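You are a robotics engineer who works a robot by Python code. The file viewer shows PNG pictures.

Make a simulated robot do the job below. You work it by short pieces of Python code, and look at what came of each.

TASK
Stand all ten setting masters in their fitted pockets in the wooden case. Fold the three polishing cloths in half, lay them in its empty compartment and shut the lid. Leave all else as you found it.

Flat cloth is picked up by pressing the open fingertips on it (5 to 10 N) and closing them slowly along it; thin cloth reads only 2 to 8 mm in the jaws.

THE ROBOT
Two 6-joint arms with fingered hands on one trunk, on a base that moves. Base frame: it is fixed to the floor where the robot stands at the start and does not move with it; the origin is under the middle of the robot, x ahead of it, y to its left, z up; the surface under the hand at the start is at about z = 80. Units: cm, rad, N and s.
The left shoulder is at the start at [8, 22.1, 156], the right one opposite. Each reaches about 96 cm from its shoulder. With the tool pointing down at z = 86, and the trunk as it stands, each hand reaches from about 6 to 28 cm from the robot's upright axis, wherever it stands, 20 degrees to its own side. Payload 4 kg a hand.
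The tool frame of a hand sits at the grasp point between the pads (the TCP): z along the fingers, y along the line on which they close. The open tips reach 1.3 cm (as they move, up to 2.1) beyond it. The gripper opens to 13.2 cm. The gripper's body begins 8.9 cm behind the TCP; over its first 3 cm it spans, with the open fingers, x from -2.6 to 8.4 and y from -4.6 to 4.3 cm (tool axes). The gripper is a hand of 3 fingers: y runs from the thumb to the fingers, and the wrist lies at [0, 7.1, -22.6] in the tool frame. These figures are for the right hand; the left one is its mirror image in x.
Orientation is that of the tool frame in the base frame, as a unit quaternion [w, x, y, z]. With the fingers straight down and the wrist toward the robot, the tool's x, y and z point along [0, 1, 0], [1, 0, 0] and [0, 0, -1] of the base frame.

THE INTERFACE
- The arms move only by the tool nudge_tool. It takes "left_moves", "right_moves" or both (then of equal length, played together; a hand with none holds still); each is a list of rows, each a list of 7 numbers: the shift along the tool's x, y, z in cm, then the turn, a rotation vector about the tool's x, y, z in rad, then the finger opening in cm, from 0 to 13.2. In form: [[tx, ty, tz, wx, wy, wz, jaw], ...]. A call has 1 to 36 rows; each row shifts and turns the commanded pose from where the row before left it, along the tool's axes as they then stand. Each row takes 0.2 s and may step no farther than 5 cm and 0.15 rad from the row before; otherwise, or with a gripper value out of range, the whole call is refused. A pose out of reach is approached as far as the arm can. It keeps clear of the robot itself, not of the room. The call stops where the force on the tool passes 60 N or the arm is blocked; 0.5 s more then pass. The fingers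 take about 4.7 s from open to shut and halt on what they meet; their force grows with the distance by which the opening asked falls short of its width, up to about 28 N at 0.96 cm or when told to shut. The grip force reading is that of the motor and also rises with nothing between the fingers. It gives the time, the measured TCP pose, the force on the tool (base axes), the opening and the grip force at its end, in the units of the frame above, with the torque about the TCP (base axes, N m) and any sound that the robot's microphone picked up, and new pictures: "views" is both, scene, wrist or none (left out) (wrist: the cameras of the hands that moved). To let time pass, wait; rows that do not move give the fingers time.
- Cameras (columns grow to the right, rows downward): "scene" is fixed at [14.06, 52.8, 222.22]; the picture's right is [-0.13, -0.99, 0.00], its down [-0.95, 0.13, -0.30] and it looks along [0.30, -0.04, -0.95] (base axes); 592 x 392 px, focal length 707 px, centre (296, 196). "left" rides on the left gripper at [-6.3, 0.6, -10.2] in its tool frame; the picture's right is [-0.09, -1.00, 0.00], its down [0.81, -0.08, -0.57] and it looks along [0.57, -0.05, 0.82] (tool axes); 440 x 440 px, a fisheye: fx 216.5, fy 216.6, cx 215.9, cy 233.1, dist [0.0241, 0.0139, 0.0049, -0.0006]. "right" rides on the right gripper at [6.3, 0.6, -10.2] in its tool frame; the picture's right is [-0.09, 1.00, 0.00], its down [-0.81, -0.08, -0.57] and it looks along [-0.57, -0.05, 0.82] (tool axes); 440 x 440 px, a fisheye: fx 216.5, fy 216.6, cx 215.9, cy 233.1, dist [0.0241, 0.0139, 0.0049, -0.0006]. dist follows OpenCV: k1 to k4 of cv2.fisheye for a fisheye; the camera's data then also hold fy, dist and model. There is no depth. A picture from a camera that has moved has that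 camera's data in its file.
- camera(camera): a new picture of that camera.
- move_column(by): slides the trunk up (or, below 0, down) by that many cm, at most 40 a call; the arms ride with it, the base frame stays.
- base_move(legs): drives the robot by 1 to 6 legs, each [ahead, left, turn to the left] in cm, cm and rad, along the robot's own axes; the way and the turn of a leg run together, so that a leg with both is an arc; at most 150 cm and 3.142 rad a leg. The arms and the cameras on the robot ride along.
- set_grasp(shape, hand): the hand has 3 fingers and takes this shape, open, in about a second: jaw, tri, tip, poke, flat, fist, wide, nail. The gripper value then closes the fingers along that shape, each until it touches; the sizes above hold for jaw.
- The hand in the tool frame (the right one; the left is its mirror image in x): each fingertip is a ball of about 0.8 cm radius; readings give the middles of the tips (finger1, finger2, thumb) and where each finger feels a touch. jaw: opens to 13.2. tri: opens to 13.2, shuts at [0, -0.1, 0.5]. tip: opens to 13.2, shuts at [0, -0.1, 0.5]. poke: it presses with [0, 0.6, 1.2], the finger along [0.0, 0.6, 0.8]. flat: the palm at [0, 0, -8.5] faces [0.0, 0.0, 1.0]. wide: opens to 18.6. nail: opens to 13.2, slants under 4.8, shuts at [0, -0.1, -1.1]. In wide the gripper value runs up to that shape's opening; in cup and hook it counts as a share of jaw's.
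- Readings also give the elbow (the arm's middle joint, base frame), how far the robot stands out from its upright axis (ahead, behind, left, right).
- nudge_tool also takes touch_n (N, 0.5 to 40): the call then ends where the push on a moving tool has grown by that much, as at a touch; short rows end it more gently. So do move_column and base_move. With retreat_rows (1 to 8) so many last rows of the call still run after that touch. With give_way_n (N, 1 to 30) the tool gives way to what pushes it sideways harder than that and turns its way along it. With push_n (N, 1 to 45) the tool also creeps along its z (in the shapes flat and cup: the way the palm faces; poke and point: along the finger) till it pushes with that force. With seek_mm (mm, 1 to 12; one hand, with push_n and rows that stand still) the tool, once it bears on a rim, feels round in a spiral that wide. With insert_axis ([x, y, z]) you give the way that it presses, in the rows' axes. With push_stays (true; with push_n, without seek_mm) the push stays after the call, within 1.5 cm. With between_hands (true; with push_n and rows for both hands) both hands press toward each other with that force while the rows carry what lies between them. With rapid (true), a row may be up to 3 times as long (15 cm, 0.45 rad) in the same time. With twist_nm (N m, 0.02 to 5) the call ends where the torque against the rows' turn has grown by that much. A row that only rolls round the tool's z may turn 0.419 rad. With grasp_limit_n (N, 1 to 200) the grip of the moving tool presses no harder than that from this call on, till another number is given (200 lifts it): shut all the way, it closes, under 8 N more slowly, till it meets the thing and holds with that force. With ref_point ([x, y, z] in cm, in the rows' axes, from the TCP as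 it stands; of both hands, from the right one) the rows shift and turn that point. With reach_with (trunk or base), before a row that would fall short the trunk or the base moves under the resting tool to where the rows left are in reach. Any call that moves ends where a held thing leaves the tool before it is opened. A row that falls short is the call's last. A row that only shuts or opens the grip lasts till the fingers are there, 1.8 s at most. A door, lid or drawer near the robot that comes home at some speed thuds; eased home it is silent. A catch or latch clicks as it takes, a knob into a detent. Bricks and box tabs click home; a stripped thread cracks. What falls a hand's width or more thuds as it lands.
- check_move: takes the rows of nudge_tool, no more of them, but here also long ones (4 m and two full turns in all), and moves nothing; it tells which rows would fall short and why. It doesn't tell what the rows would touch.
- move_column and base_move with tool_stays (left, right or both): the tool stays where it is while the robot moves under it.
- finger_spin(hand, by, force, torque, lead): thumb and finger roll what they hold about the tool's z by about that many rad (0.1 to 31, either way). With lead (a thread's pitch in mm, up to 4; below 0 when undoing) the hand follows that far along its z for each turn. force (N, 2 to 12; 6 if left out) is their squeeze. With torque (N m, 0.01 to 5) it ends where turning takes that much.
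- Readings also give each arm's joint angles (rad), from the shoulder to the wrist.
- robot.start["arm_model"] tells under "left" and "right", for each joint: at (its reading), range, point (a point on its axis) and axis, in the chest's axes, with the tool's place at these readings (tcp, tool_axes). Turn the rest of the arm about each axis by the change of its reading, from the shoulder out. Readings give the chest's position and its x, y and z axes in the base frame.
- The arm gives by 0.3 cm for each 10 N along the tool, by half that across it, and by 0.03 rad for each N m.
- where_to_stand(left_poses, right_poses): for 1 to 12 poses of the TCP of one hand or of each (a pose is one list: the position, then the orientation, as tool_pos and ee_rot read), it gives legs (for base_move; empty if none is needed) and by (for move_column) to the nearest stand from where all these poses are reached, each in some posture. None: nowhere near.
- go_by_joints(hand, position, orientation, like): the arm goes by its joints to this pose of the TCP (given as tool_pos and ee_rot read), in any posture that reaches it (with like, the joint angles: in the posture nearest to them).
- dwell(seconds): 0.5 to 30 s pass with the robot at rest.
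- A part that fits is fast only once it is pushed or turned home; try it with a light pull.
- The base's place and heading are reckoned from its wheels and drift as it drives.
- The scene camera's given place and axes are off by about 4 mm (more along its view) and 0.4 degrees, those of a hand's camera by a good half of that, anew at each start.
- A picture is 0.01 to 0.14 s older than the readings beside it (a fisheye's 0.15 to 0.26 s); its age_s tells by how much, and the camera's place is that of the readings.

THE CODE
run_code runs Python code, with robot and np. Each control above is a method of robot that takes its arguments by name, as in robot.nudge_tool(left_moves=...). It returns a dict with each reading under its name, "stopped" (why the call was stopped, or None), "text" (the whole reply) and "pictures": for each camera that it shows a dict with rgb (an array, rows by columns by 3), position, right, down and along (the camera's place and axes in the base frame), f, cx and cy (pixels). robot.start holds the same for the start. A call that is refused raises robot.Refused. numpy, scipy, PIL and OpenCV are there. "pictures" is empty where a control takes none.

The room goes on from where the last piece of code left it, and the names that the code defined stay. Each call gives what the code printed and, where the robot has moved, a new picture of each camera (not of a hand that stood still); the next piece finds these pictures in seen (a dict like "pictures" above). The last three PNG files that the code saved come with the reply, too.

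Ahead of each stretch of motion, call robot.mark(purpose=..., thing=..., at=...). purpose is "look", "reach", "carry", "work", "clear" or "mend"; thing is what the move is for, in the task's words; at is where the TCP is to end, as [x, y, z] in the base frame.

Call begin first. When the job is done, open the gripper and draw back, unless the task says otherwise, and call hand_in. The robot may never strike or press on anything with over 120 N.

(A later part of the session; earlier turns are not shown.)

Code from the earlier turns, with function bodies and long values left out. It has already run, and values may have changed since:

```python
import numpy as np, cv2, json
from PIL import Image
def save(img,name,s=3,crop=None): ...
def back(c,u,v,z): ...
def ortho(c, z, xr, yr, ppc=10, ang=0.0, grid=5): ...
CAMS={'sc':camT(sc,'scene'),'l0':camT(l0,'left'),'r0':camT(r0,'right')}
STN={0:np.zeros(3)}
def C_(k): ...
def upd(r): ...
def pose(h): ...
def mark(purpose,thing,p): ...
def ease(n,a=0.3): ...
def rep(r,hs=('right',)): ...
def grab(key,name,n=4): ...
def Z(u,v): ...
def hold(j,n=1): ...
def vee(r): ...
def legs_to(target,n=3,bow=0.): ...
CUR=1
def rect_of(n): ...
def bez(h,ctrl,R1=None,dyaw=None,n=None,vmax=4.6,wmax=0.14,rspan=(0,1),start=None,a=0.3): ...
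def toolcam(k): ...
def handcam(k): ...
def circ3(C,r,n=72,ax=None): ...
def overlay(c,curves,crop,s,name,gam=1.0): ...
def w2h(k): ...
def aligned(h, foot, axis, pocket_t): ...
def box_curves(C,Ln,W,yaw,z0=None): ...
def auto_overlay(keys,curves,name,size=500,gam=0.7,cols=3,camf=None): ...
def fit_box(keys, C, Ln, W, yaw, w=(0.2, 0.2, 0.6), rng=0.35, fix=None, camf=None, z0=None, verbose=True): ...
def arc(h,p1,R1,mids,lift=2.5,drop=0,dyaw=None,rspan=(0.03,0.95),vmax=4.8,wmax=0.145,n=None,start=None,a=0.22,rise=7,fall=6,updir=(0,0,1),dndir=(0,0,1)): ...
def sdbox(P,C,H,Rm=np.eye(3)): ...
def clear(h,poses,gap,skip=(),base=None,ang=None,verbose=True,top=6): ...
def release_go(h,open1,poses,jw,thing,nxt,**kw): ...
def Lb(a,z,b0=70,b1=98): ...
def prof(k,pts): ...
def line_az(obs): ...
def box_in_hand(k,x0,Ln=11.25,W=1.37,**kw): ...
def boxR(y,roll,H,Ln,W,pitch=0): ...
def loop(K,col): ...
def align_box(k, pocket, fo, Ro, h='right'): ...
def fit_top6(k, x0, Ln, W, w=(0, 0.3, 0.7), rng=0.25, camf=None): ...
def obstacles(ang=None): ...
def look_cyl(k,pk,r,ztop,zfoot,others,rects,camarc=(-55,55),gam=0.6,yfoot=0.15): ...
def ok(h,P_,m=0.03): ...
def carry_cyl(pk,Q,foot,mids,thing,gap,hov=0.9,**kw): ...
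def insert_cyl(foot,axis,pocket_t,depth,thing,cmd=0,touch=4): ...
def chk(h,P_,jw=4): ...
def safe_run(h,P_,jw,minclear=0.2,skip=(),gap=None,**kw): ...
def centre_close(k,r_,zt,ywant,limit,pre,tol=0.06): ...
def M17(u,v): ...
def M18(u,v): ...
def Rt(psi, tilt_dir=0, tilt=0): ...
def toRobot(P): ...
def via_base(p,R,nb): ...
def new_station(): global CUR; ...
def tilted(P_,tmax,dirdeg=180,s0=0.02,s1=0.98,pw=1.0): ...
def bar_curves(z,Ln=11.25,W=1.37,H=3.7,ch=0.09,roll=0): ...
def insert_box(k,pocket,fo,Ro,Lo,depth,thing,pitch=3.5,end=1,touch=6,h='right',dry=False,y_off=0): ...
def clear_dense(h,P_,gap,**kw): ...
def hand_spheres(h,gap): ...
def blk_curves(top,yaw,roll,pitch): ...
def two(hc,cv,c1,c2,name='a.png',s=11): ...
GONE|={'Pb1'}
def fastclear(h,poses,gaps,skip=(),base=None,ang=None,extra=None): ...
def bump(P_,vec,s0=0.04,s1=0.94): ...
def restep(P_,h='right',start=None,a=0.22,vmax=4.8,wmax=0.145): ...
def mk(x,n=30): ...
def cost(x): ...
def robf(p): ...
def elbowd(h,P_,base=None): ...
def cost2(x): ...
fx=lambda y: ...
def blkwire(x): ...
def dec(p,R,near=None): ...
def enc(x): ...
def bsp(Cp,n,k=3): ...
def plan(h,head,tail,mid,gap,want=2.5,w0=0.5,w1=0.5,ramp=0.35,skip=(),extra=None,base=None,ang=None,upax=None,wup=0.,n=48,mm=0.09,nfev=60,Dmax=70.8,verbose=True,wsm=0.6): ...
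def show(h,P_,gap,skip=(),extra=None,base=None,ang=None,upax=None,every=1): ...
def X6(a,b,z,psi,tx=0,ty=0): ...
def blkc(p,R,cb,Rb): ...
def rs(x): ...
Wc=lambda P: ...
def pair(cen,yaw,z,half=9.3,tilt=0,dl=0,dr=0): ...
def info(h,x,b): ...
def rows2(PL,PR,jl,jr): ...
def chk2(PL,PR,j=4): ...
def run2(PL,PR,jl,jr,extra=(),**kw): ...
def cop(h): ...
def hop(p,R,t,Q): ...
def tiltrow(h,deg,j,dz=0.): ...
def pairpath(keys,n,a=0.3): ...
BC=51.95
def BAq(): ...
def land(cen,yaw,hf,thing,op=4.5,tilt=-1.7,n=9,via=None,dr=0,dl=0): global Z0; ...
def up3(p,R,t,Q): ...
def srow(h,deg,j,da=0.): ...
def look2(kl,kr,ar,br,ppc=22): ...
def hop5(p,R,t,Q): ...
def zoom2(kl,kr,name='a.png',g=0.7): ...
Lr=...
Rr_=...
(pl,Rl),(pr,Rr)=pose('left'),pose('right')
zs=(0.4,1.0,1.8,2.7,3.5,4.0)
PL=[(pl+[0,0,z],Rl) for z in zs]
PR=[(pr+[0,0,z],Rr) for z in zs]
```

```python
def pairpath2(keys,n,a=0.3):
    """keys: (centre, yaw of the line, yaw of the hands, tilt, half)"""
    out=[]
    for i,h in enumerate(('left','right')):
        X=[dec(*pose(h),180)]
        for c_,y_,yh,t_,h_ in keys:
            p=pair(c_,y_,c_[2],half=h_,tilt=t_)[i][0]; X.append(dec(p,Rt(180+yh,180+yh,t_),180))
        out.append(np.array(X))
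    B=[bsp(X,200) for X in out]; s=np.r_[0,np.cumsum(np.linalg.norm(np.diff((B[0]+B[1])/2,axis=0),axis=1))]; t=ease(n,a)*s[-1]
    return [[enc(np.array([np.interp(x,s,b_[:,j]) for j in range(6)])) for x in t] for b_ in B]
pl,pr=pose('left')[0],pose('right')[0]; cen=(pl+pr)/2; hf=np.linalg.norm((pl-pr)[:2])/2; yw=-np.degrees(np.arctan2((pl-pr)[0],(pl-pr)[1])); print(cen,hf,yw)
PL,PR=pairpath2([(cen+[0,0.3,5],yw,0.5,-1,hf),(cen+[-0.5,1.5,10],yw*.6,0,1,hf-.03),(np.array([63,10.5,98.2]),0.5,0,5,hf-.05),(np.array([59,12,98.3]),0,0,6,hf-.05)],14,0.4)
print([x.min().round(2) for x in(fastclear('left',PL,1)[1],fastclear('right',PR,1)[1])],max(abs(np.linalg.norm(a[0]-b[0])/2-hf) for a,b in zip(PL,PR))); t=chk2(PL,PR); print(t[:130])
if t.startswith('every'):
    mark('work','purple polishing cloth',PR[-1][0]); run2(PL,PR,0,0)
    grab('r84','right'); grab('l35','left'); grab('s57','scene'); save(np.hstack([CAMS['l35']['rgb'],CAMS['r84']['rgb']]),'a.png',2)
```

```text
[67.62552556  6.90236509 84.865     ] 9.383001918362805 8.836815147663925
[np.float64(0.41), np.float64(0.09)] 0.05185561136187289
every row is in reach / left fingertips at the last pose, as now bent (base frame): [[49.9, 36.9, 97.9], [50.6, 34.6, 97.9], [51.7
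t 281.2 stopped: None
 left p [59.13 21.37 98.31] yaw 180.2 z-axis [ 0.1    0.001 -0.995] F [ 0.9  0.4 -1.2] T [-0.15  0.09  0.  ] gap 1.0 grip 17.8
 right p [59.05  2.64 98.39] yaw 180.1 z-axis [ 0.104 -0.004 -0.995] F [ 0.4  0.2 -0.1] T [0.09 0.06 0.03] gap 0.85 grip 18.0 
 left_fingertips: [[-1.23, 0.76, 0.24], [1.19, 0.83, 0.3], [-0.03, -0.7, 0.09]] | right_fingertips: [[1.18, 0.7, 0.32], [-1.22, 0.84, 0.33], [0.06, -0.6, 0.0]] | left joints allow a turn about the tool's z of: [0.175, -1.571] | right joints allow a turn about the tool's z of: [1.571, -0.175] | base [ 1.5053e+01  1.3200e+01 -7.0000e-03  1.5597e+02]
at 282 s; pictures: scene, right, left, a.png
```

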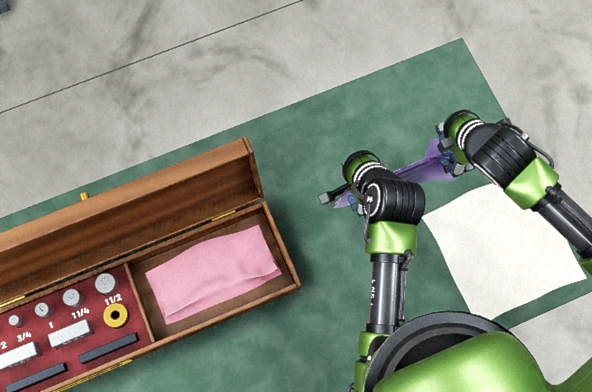

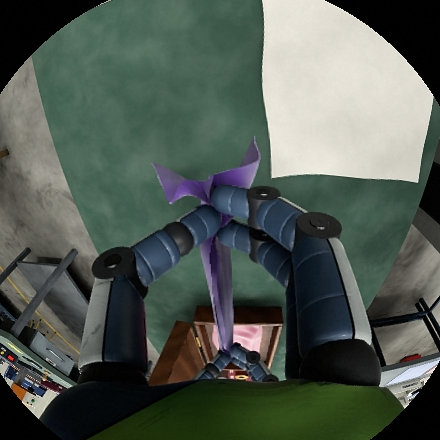

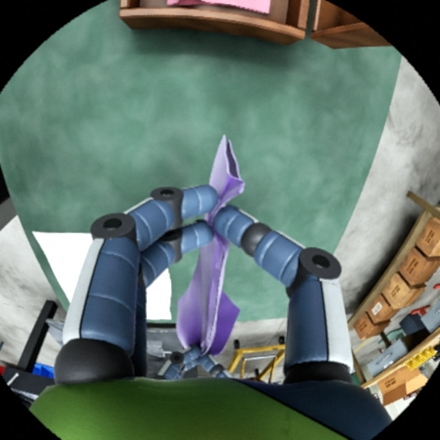

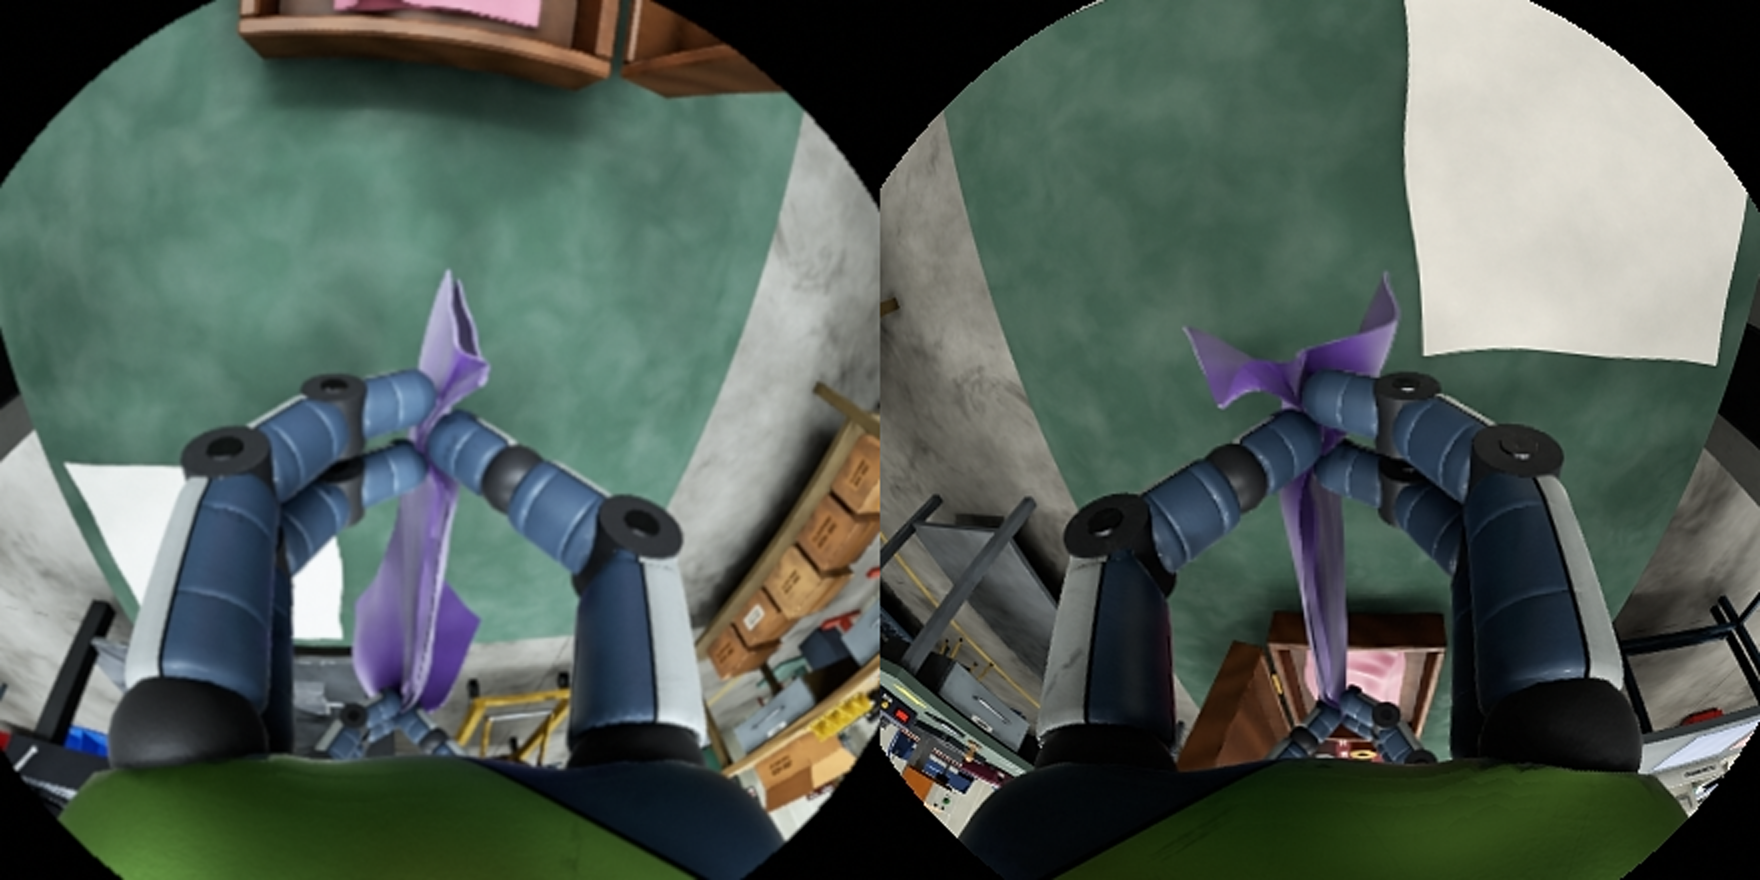

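```python
A=overlay(C_('l35'),[],np.array([160,270,260,380]),8,None,0.8); B=overlay(C_('r84'),[],np.array([140,120,270,230]),8,None,0.7)
Image.fromarray(np.hstack([A,B])).save('a.png'); save(CAMS['s57']['rgb'],'b.png',8,(320,110,480,230))
for nm,k,uv in (('near R','r84',(252.5,135.5)),('far R','r84',(152,163)),('L','l35',(224,134))):
    print(nm,[back(C_(k),*uv,z).round(1) for z in(87,88,89,90,91)])
```

```text
near R [array([56.3,  0.1, 87. ]), array([56.3, -0.1, 88. ]), array([56.4, -0.2, 89. ]), array([56.4, -0.4, 90. ]), array([56.5, -0.6, 91. ])]
far R [array([67. ,  2.1, 87. ]), array([66.5,  1.9, 88. ]), array([66.1,  1.6, 89. ]), array([65.6,  1.3, 90. ]), array([65.2,  1.1, 91. ])]
L [array([60.8, 24.3, 87. ]), array([60.6, 24.5, 88. ]), array([60.5, 24.6, 89. ]), array([60.3, 24.8, 90. ]), array([60.2, 24.9, 91. ])]
at 282 s; pictures: a.png, b.png
```

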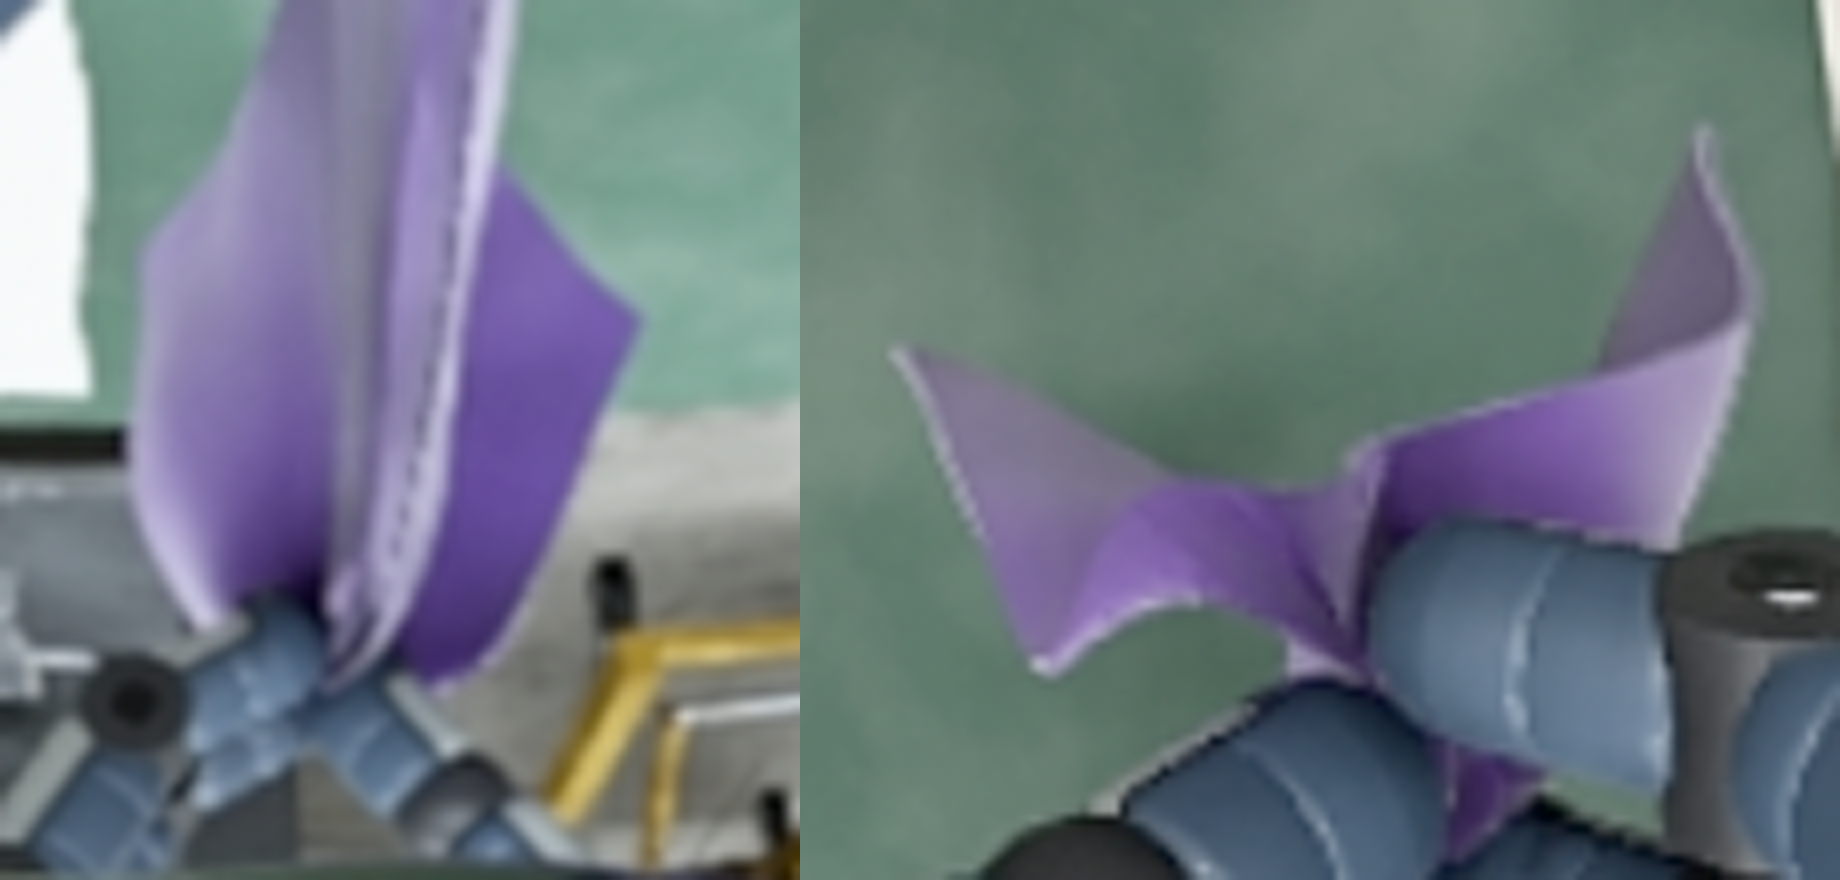

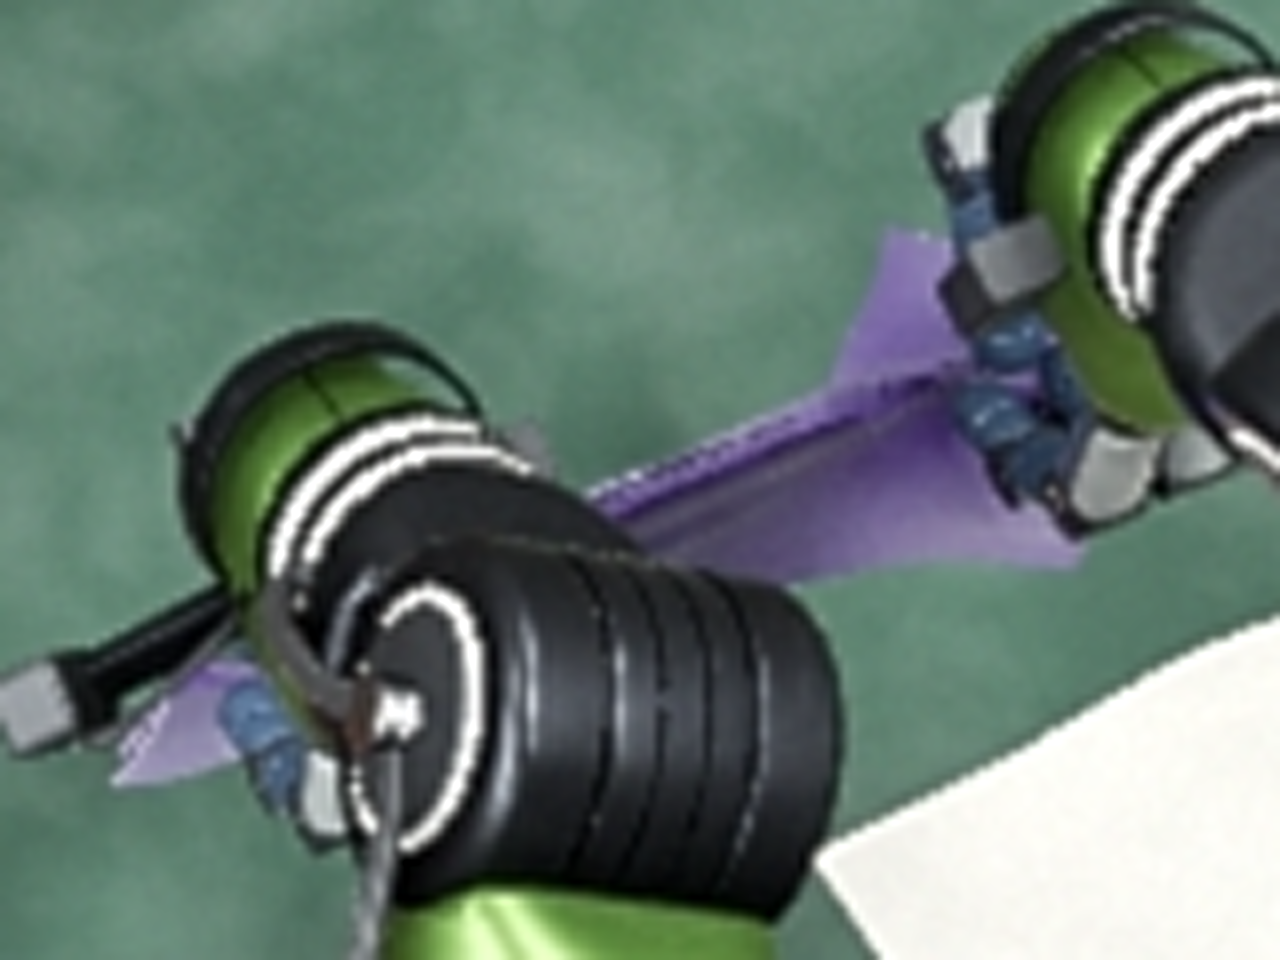

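```python
GONE.update(['puFL','puFR','puNL','puNR']) if isinstance(GONE,set) else GONE.extend(['puFL','puFR','puNL','puNR'])
lg=legs_to((7,48,0),n=1); print(lg)
mark('carry','purple polishing cloth',[51,37.4,98.3])
r=rep(robot.base_move(legs=lg),('left','right')); new_station()
grab('s58','scene'); grab('r85','right'); grab('l36','left')
save(np.hstack([CAMS['l36']['rgb'],CAMS['r85']['rgb']]),'a.png',2)
Image.fromarray(np.hstack([ortho(C_(k),84.75,(44,74),(32,72),20,0,2) for k in('l36','r85')])).save('b.png')
```

```text
[[-8.180508459306324, 34.77019682352206, 0.007323209013540216]]
t 284.2 stopped: None
 left p [51.43 55.94 98.31] yaw 180.2 z-axis [ 0.102 -0.005 -0.995] F [ 0.1  0.3 -1.4] T [-0.14 -0.01  0.  ] gap 1.0 grip 17.8
 right p [51.39 37.25 98.28] yaw 180.2 z-axis [ 0.105  0.005 -0.995] F [-0.7  0.2 -0.4] T [ 0.03 -0.1   0.02] gap 0.85 grip 17.9 
 left_fingertips: [[-1.23, 0.76, 0.24], [1.19, 0.83, 0.3], [-0.03, -0.7, 0.09]] | right_fingertips: [[1.18, 0.7, 0.32], [-1.22, 0.84, 0.33], [0.06, -0.6, 0.0]] | base [ 7.4660e+00  4.7834e+01 -2.0000e-03  1.5597e+02]
at 285 s; pictures: scene, right, left, a.png, b.png
```

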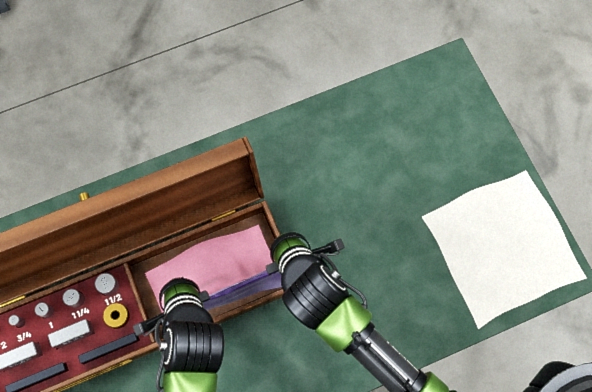

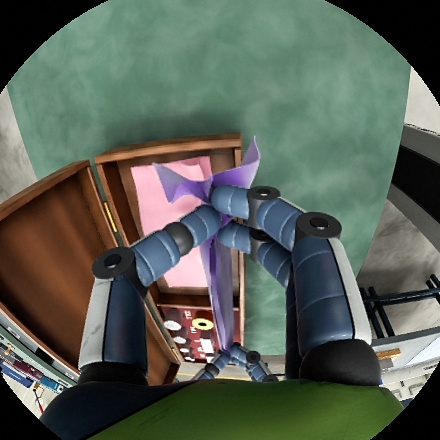

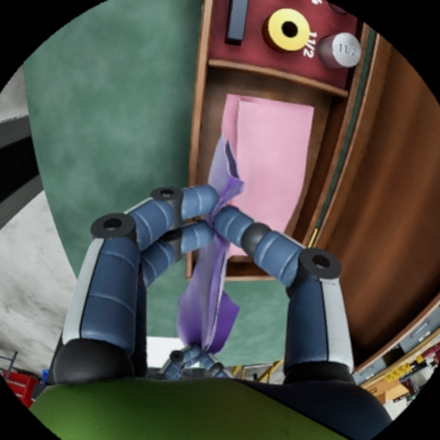

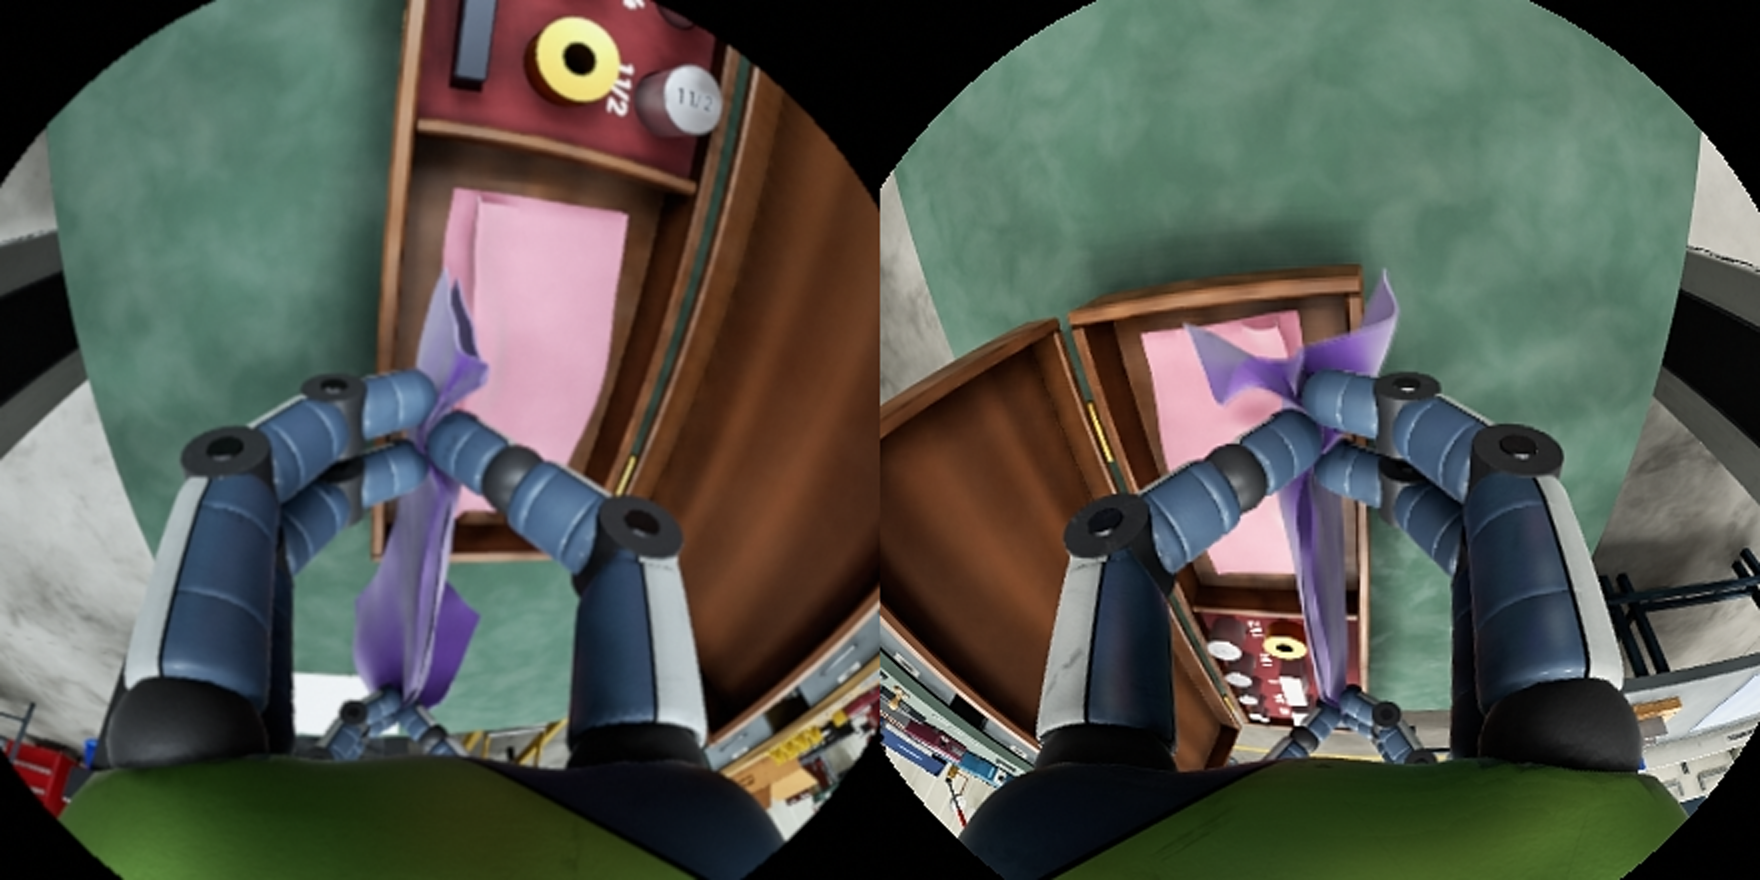

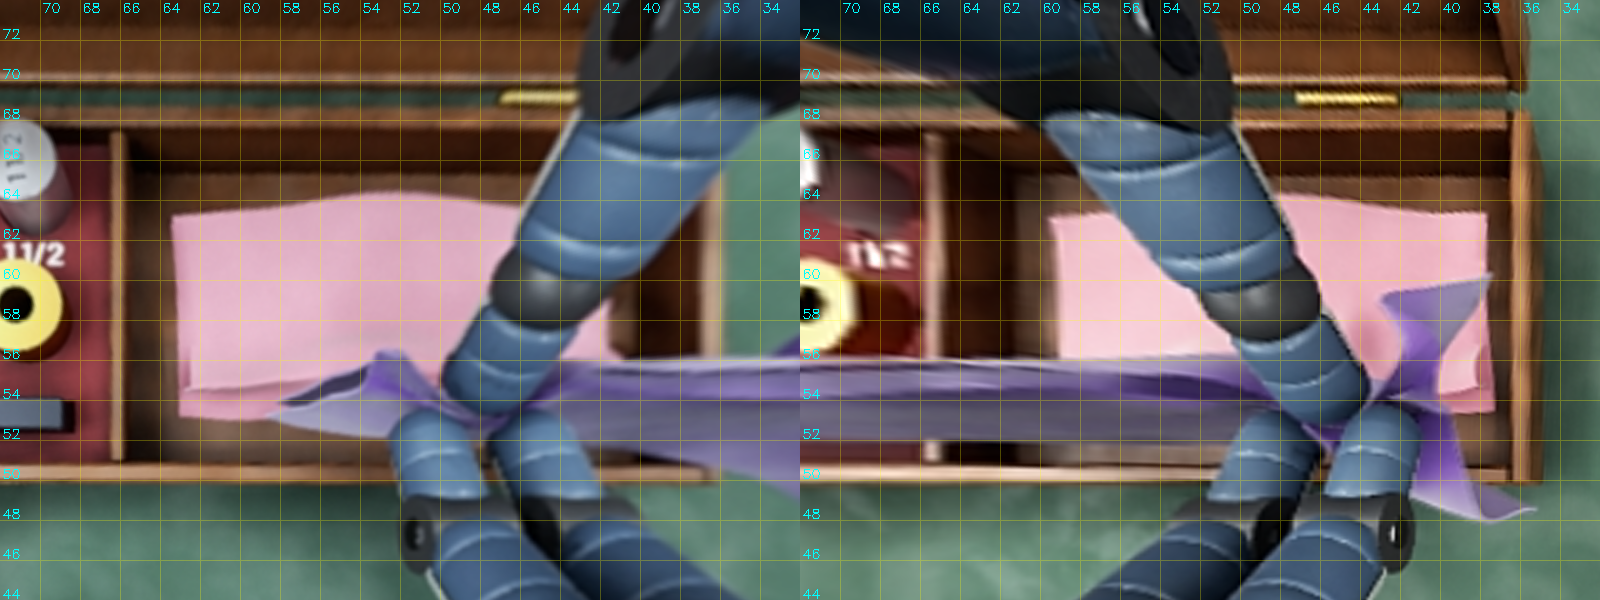

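```python
STN[CUR]=STN[CUR]+[-0.25,0.75,0]
pl,pr=pose('left')[0],pose('right')[0]; cen=(pl+pr)/2; hf=np.linalg.norm((pl-pr)[:2])/2; print(cen,hf)
PL,PR=pairpath([(np.array([56,50.5,98.6]),0,9,hf),(np.array([62,BC,98.5]),0,13,hf),(np.array([64.9,BC,97]),0,15,hf),(np.array([65.0,BC,94.2]),0,15,hf)],12,0.45)
show('left',PL,0.8,every=4); t=chk2(PL,PR); print(t[:30])
if t.startswith('every'):
    mark('carry','purple polishing cloth',PR[-1][0]); run2(PL,PR,0,0)
    grab('r86','right'); grab('l37','left'); save(np.hstack([CAMS['l37']['rgb'],CAMS['r86']['rgb']]),'a.png',2)
```

```text
[51.15617348 47.3450838  98.295     ] 9.343753260868995
0 [51.6 57.  98.3] psi 180 lean (-6,0) d 12.2 m 0.42 D 46.9 e 27.0 
4 [56.7 59.7 98.5] psi 180 lean (-9,0) d 9.7 m 0.30 D 48.8 e 26.9 
8 [64.2 61.3 96.8] psi 180 lean (-14,0) d 2.6 m 0.25 D 54.2 e 28.6 
11 [65.  61.3 94.2] psi 180 lean (-15,0) d 2.9 m 0.29 D 56.6 e 29.1 
every row is in reach / left f
t 288.8 stopped: None
 left p [64.94 61.52 94.2 ] yaw 180.2 z-axis [ 0.26  -0.001 -0.966] F [-0.1 -0.1 -1.1] T [-0.1  -0.06  0.  ] gap 1.0 grip 18.0
 right p [64.97 42.78 94.28] yaw 180.2 z-axis [ 0.256 -0.002 -0.967] F [-0.5  0.4 -0.1] T [ 0.06 -0.08  0.06] gap 0.85 grip 18.3 
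 left_fingertips: [[-1.23, 0.76, 0.24], [1.19, 0.83, 0.3], [-0.03, -0.7, 0.09]] | right_fingertips: [[1.18, 0.7, 0.32], [-1.22, 0.84, 0.33], [0.06, -0.6, 0.0]] | left joints allow a turn about the tool's z of: [0.0, -5.934] | right joints allow a turn about the tool's z of: [5.76, -0.175] | base [ 7.2150e+00  4.8615e+01 -2.0000e-03  1.5597e+02]
at 289 s; pictures: scene, right, left, a.png
```

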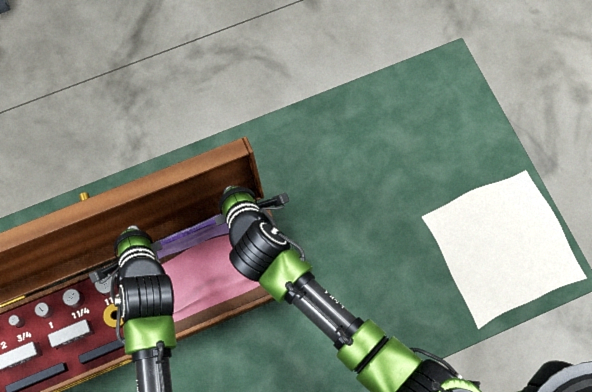

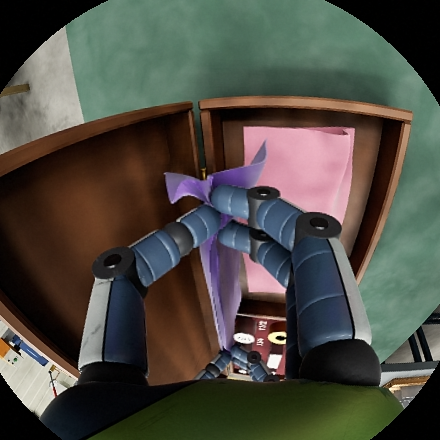

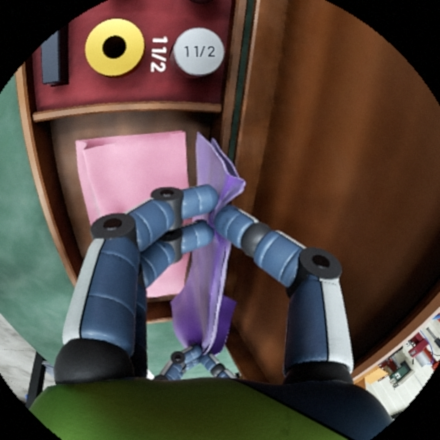

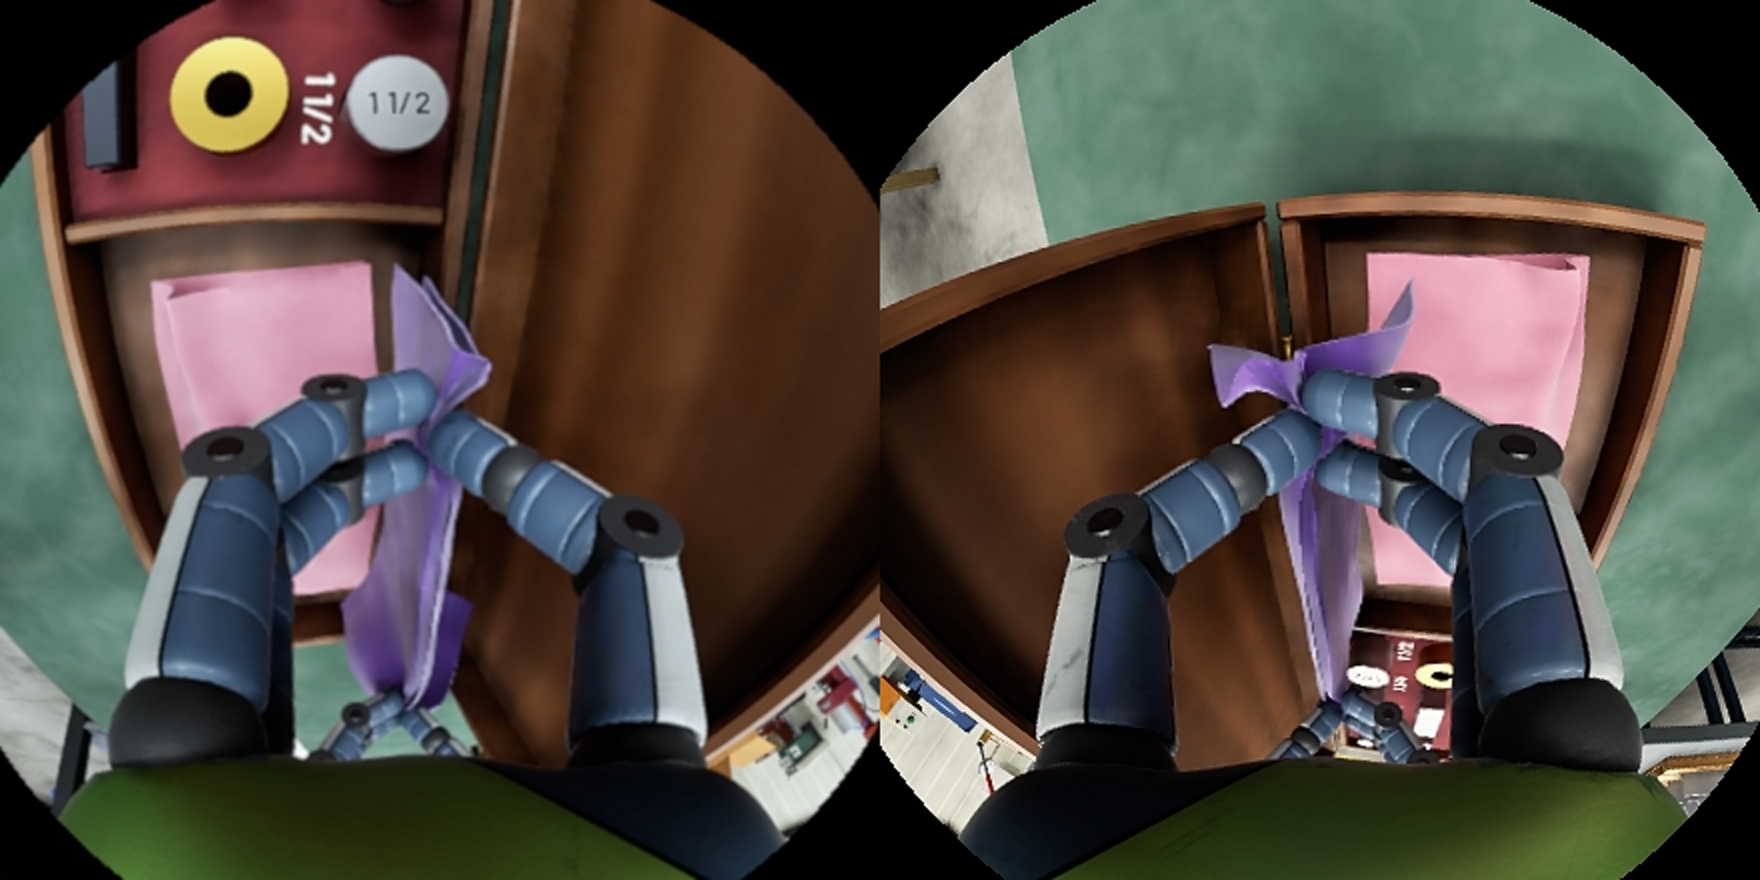

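```python
PL,PR=pairpath([(np.array([64.4,BC,92.2]),0,16,hf),(np.array([61.3,BC,90.2]),0,18,hf),(np.array([58.6,BC,88.0]),0,20,hf)],9,0.3)
t=chk2(PL,PR); print(t[:30])
if t.startswith('every'):
    mark('carry','purple polishing cloth',PR[-1][0]); run2(PL,PR,0,0)
    grab('r87','right'); grab('l38','left'); save(np.hstack([CAMS['l38']['rgb'],CAMS['r87']['rgb']]),'a.png',2)
    save(CAMS['r87']['rgb'],'b.png',7,(100,100,300,260))
```

```text
every row is in reach / left f
t 291.2 stopped: None
 left p [58.57 61.28 87.99] yaw 180.0 z-axis [ 0.34   0.002 -0.94 ] F [ 0.7 -0.2 -0.7] T [-0.06  0.06  0.02] gap 1.0 grip 17.4
 right p [58.58 42.6  87.94] yaw 180.0 z-axis [ 0.347 -0.004 -0.938] F [-0.7 -0.2 -0.8] T [ 0.12 -0.15  0.11] gap 0.85 grip 18.0 
 left_fingertips: [[-1.23, 0.76, 0.24], [1.19, 0.83, 0.3], [-0.03, -0.7, 0.09]] | right_fingertips: [[1.18, 0.7, 0.32], [-1.22, 0.84, 0.33], [0.06, -0.6, 0.0]] | left joints allow a turn about the tool's z of: [0.0, -5.76] | right joints allow a turn about the tool's z of: [5.585, -0.175] | base [ 7.2150e+00  4.8615e+01 -2.0000e-03  1.5597e+02]
at 291 s; pictures: scene, right, left, a.png, b.png
```

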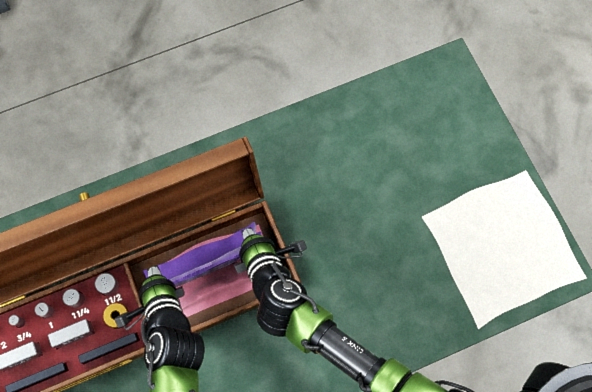

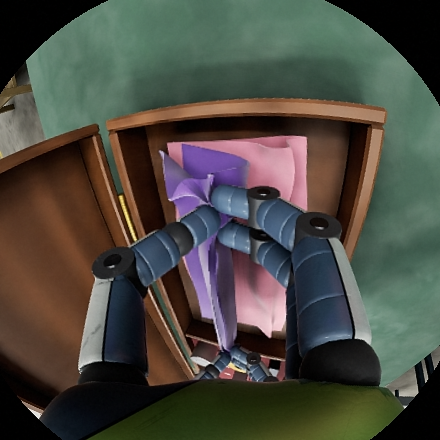

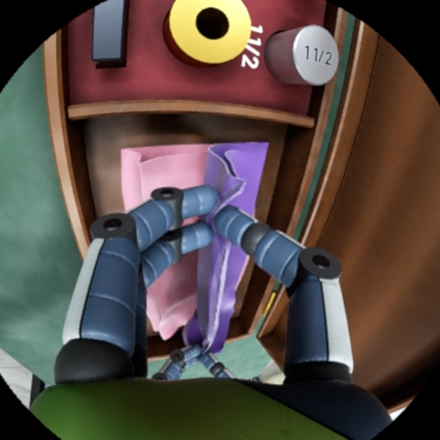

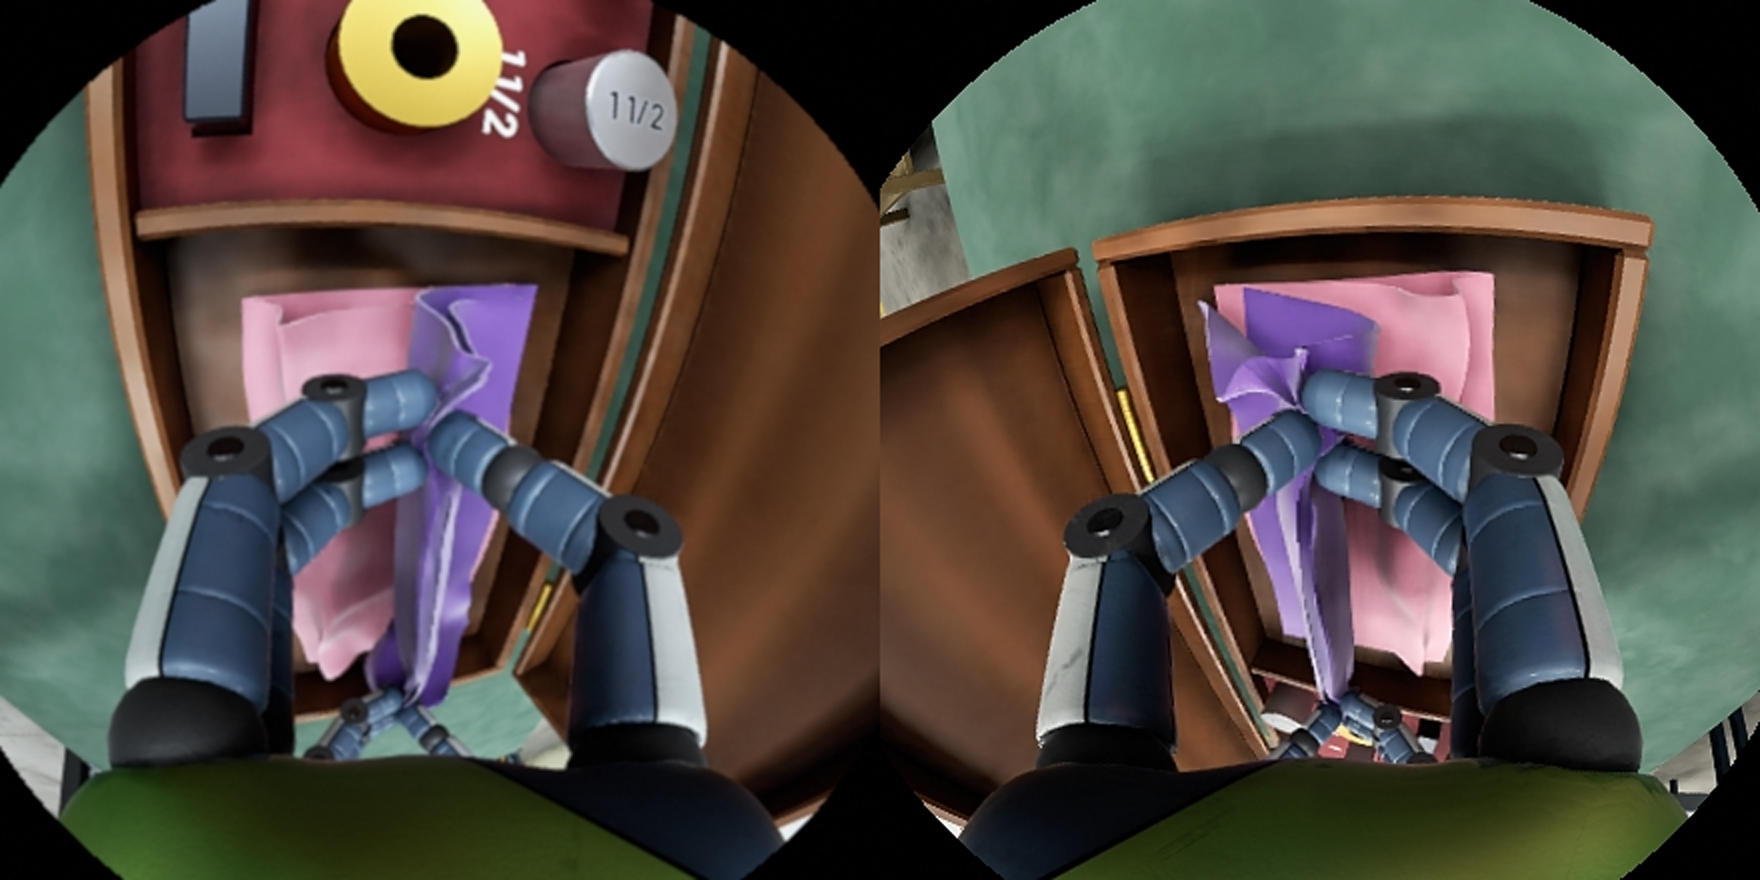

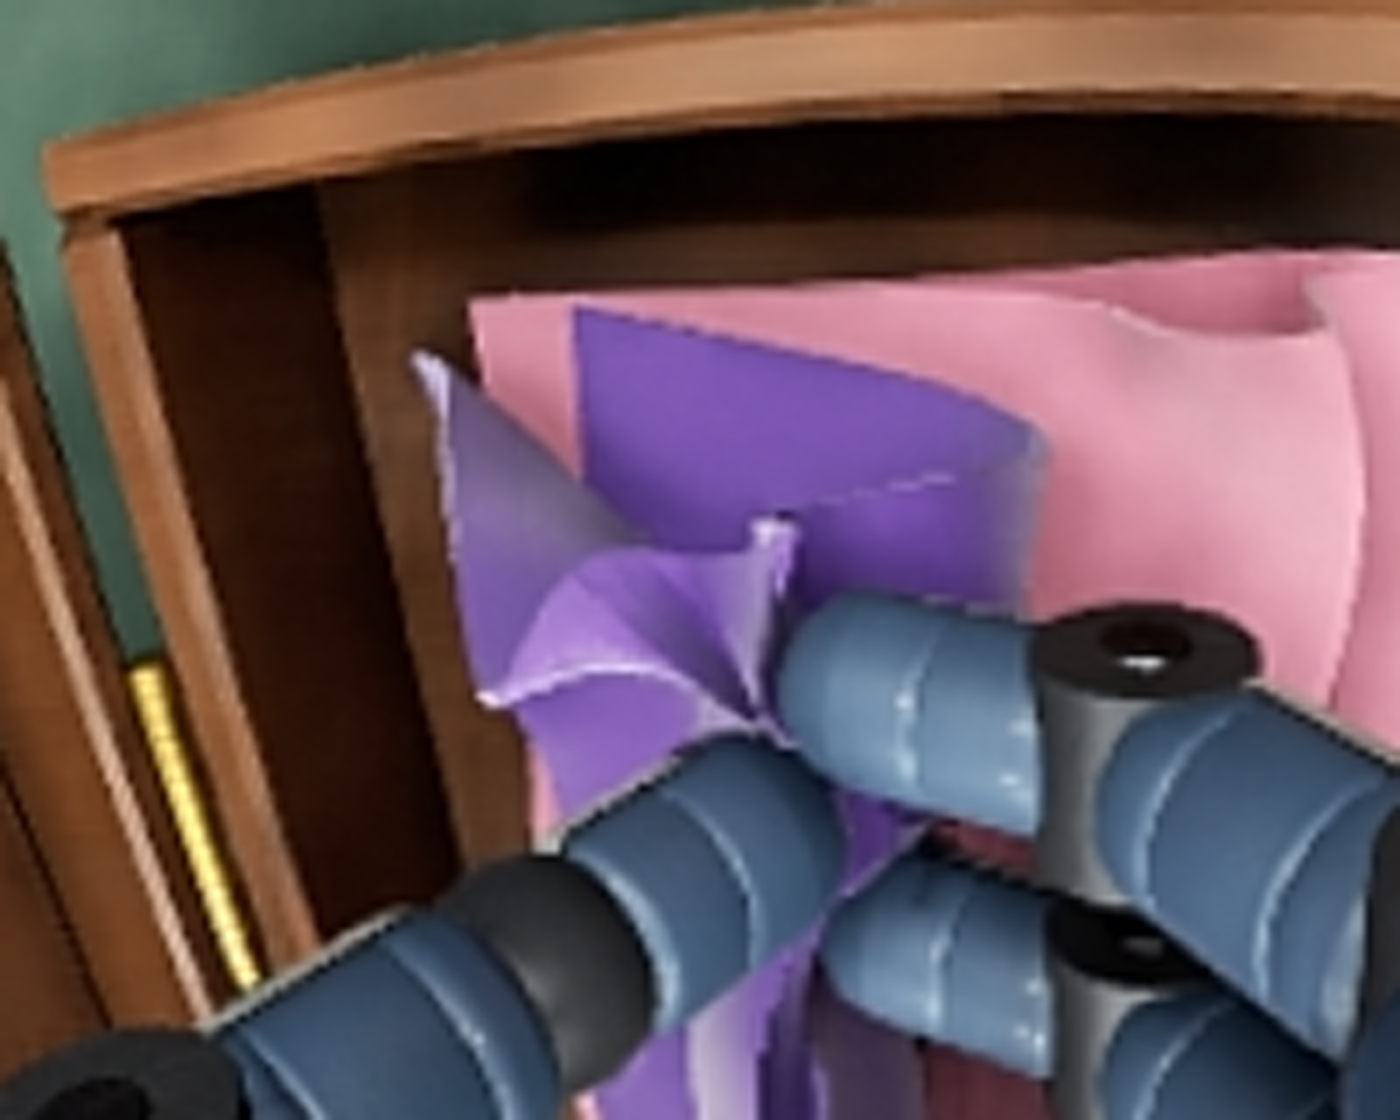

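```python
PL,PR=pairpath([(np.array([57.2,BC,86.8]),0,19,hf),(np.array([55.9,BC,85.1]),0,15,hf)],5,0.35)
o=clear('left',PL,2.5,top=2); t=chk2(PL,PR); print(t[:30])
if t.startswith('every') and o[0][1][0]>0.95:
    mark('carry','purple polishing cloth',PR[-1][0]); run2(PL,PR,0,0)
    mark('clear','purple polishing cloth',PR[-1][0])
    rep(robot.nudge_tool(left_moves=hold(2.5,1),right_moves=hold(2.5,1),views='none'),('left','right'))
    grab('r88','right'); grab('l39','left'); save(np.hstack([CAMS['l39']['rgb'],CAMS['r88']['rgb']]),'a.png',2)
```

```text
n 5 clear [('front', (1.25, 4, 5)), ('div', (3.11, 4, 14))] | margin (np.float64(0.68), np.float64(58.8), np.float64(0.03))
every row is in reach / left f
t 292.7 stopped: None
 left p [55.9  61.35 85.14] yaw 180.0 z-axis [ 0.26  -0.001 -0.966] F [ 0.8  0.2 -0.7] T [-0.11  0.08 -0.01] gap 1.0 grip 18.4
 right p [55.87 42.63 85.12] yaw 179.8 z-axis [ 0.258  0.004 -0.966] F [-0.4  0.4 -0.5] T [ 0.04 -0.08  0.07] gap 0.85 grip 18.2 
 left_fingertips: [[-1.23, 0.76, 0.24], [1.19, 0.83, 0.3], [-0.03, -0.7, 0.09]] | right_fingertips: [[1.18, 0.7, 0.32], [-1.22, 0.84, 0.33], [0.06, -0.6, 0.0]] | left joints allow a turn about the tool's z of: [0.0, -5.76] | right joints allow a turn about the tool's z of: [5.585, -0.175] | base [ 7.2150e+00  4.8615e+01 -2.0000e-03  1.5597e+02]
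t 293.6 stopped: None
 left p [55.92 61.35 85.15] yaw 180.0 z-axis [ 0.26  -0.001 -0.966] F [ 0.8  0.9 -0.6] T [-0.12  0.09  0.  ] gap 2.45 grip 0.1
 right p [55.85 42.62 85.13] yaw 179.8 z-axis [ 0.258  0.004 -0.966] F [-0.3 -0.6 -0.3] T [ 0.07 -0.05  0.08] gap 2.62 grip 0.0 
 left_mean force: [0.52, 0.79, -0.74] | left_fingertips: [[-1.23, 2.0, 0.5], [1.18, 2.05, 0.5], [0.01, -2.15, 0.4]] | right_mean force: [-0.36, -0.21, -0.46] | right_fingertips: [[1.18, 2.11, 0.53], [-1.22, 2.02, 0.51], [-0.02, -2.15, 0.4]] | left joints allow a turn about the tool's z of: [0.0, -5.76] | right joints allow a turn about the tool's z of: [5.585, -0.175] | base [ 7.2150e+00  4.8615e+01 -2.0000e-03  1.5597e+02]
at 294 s; pictures: scene, right, left, a.png
```

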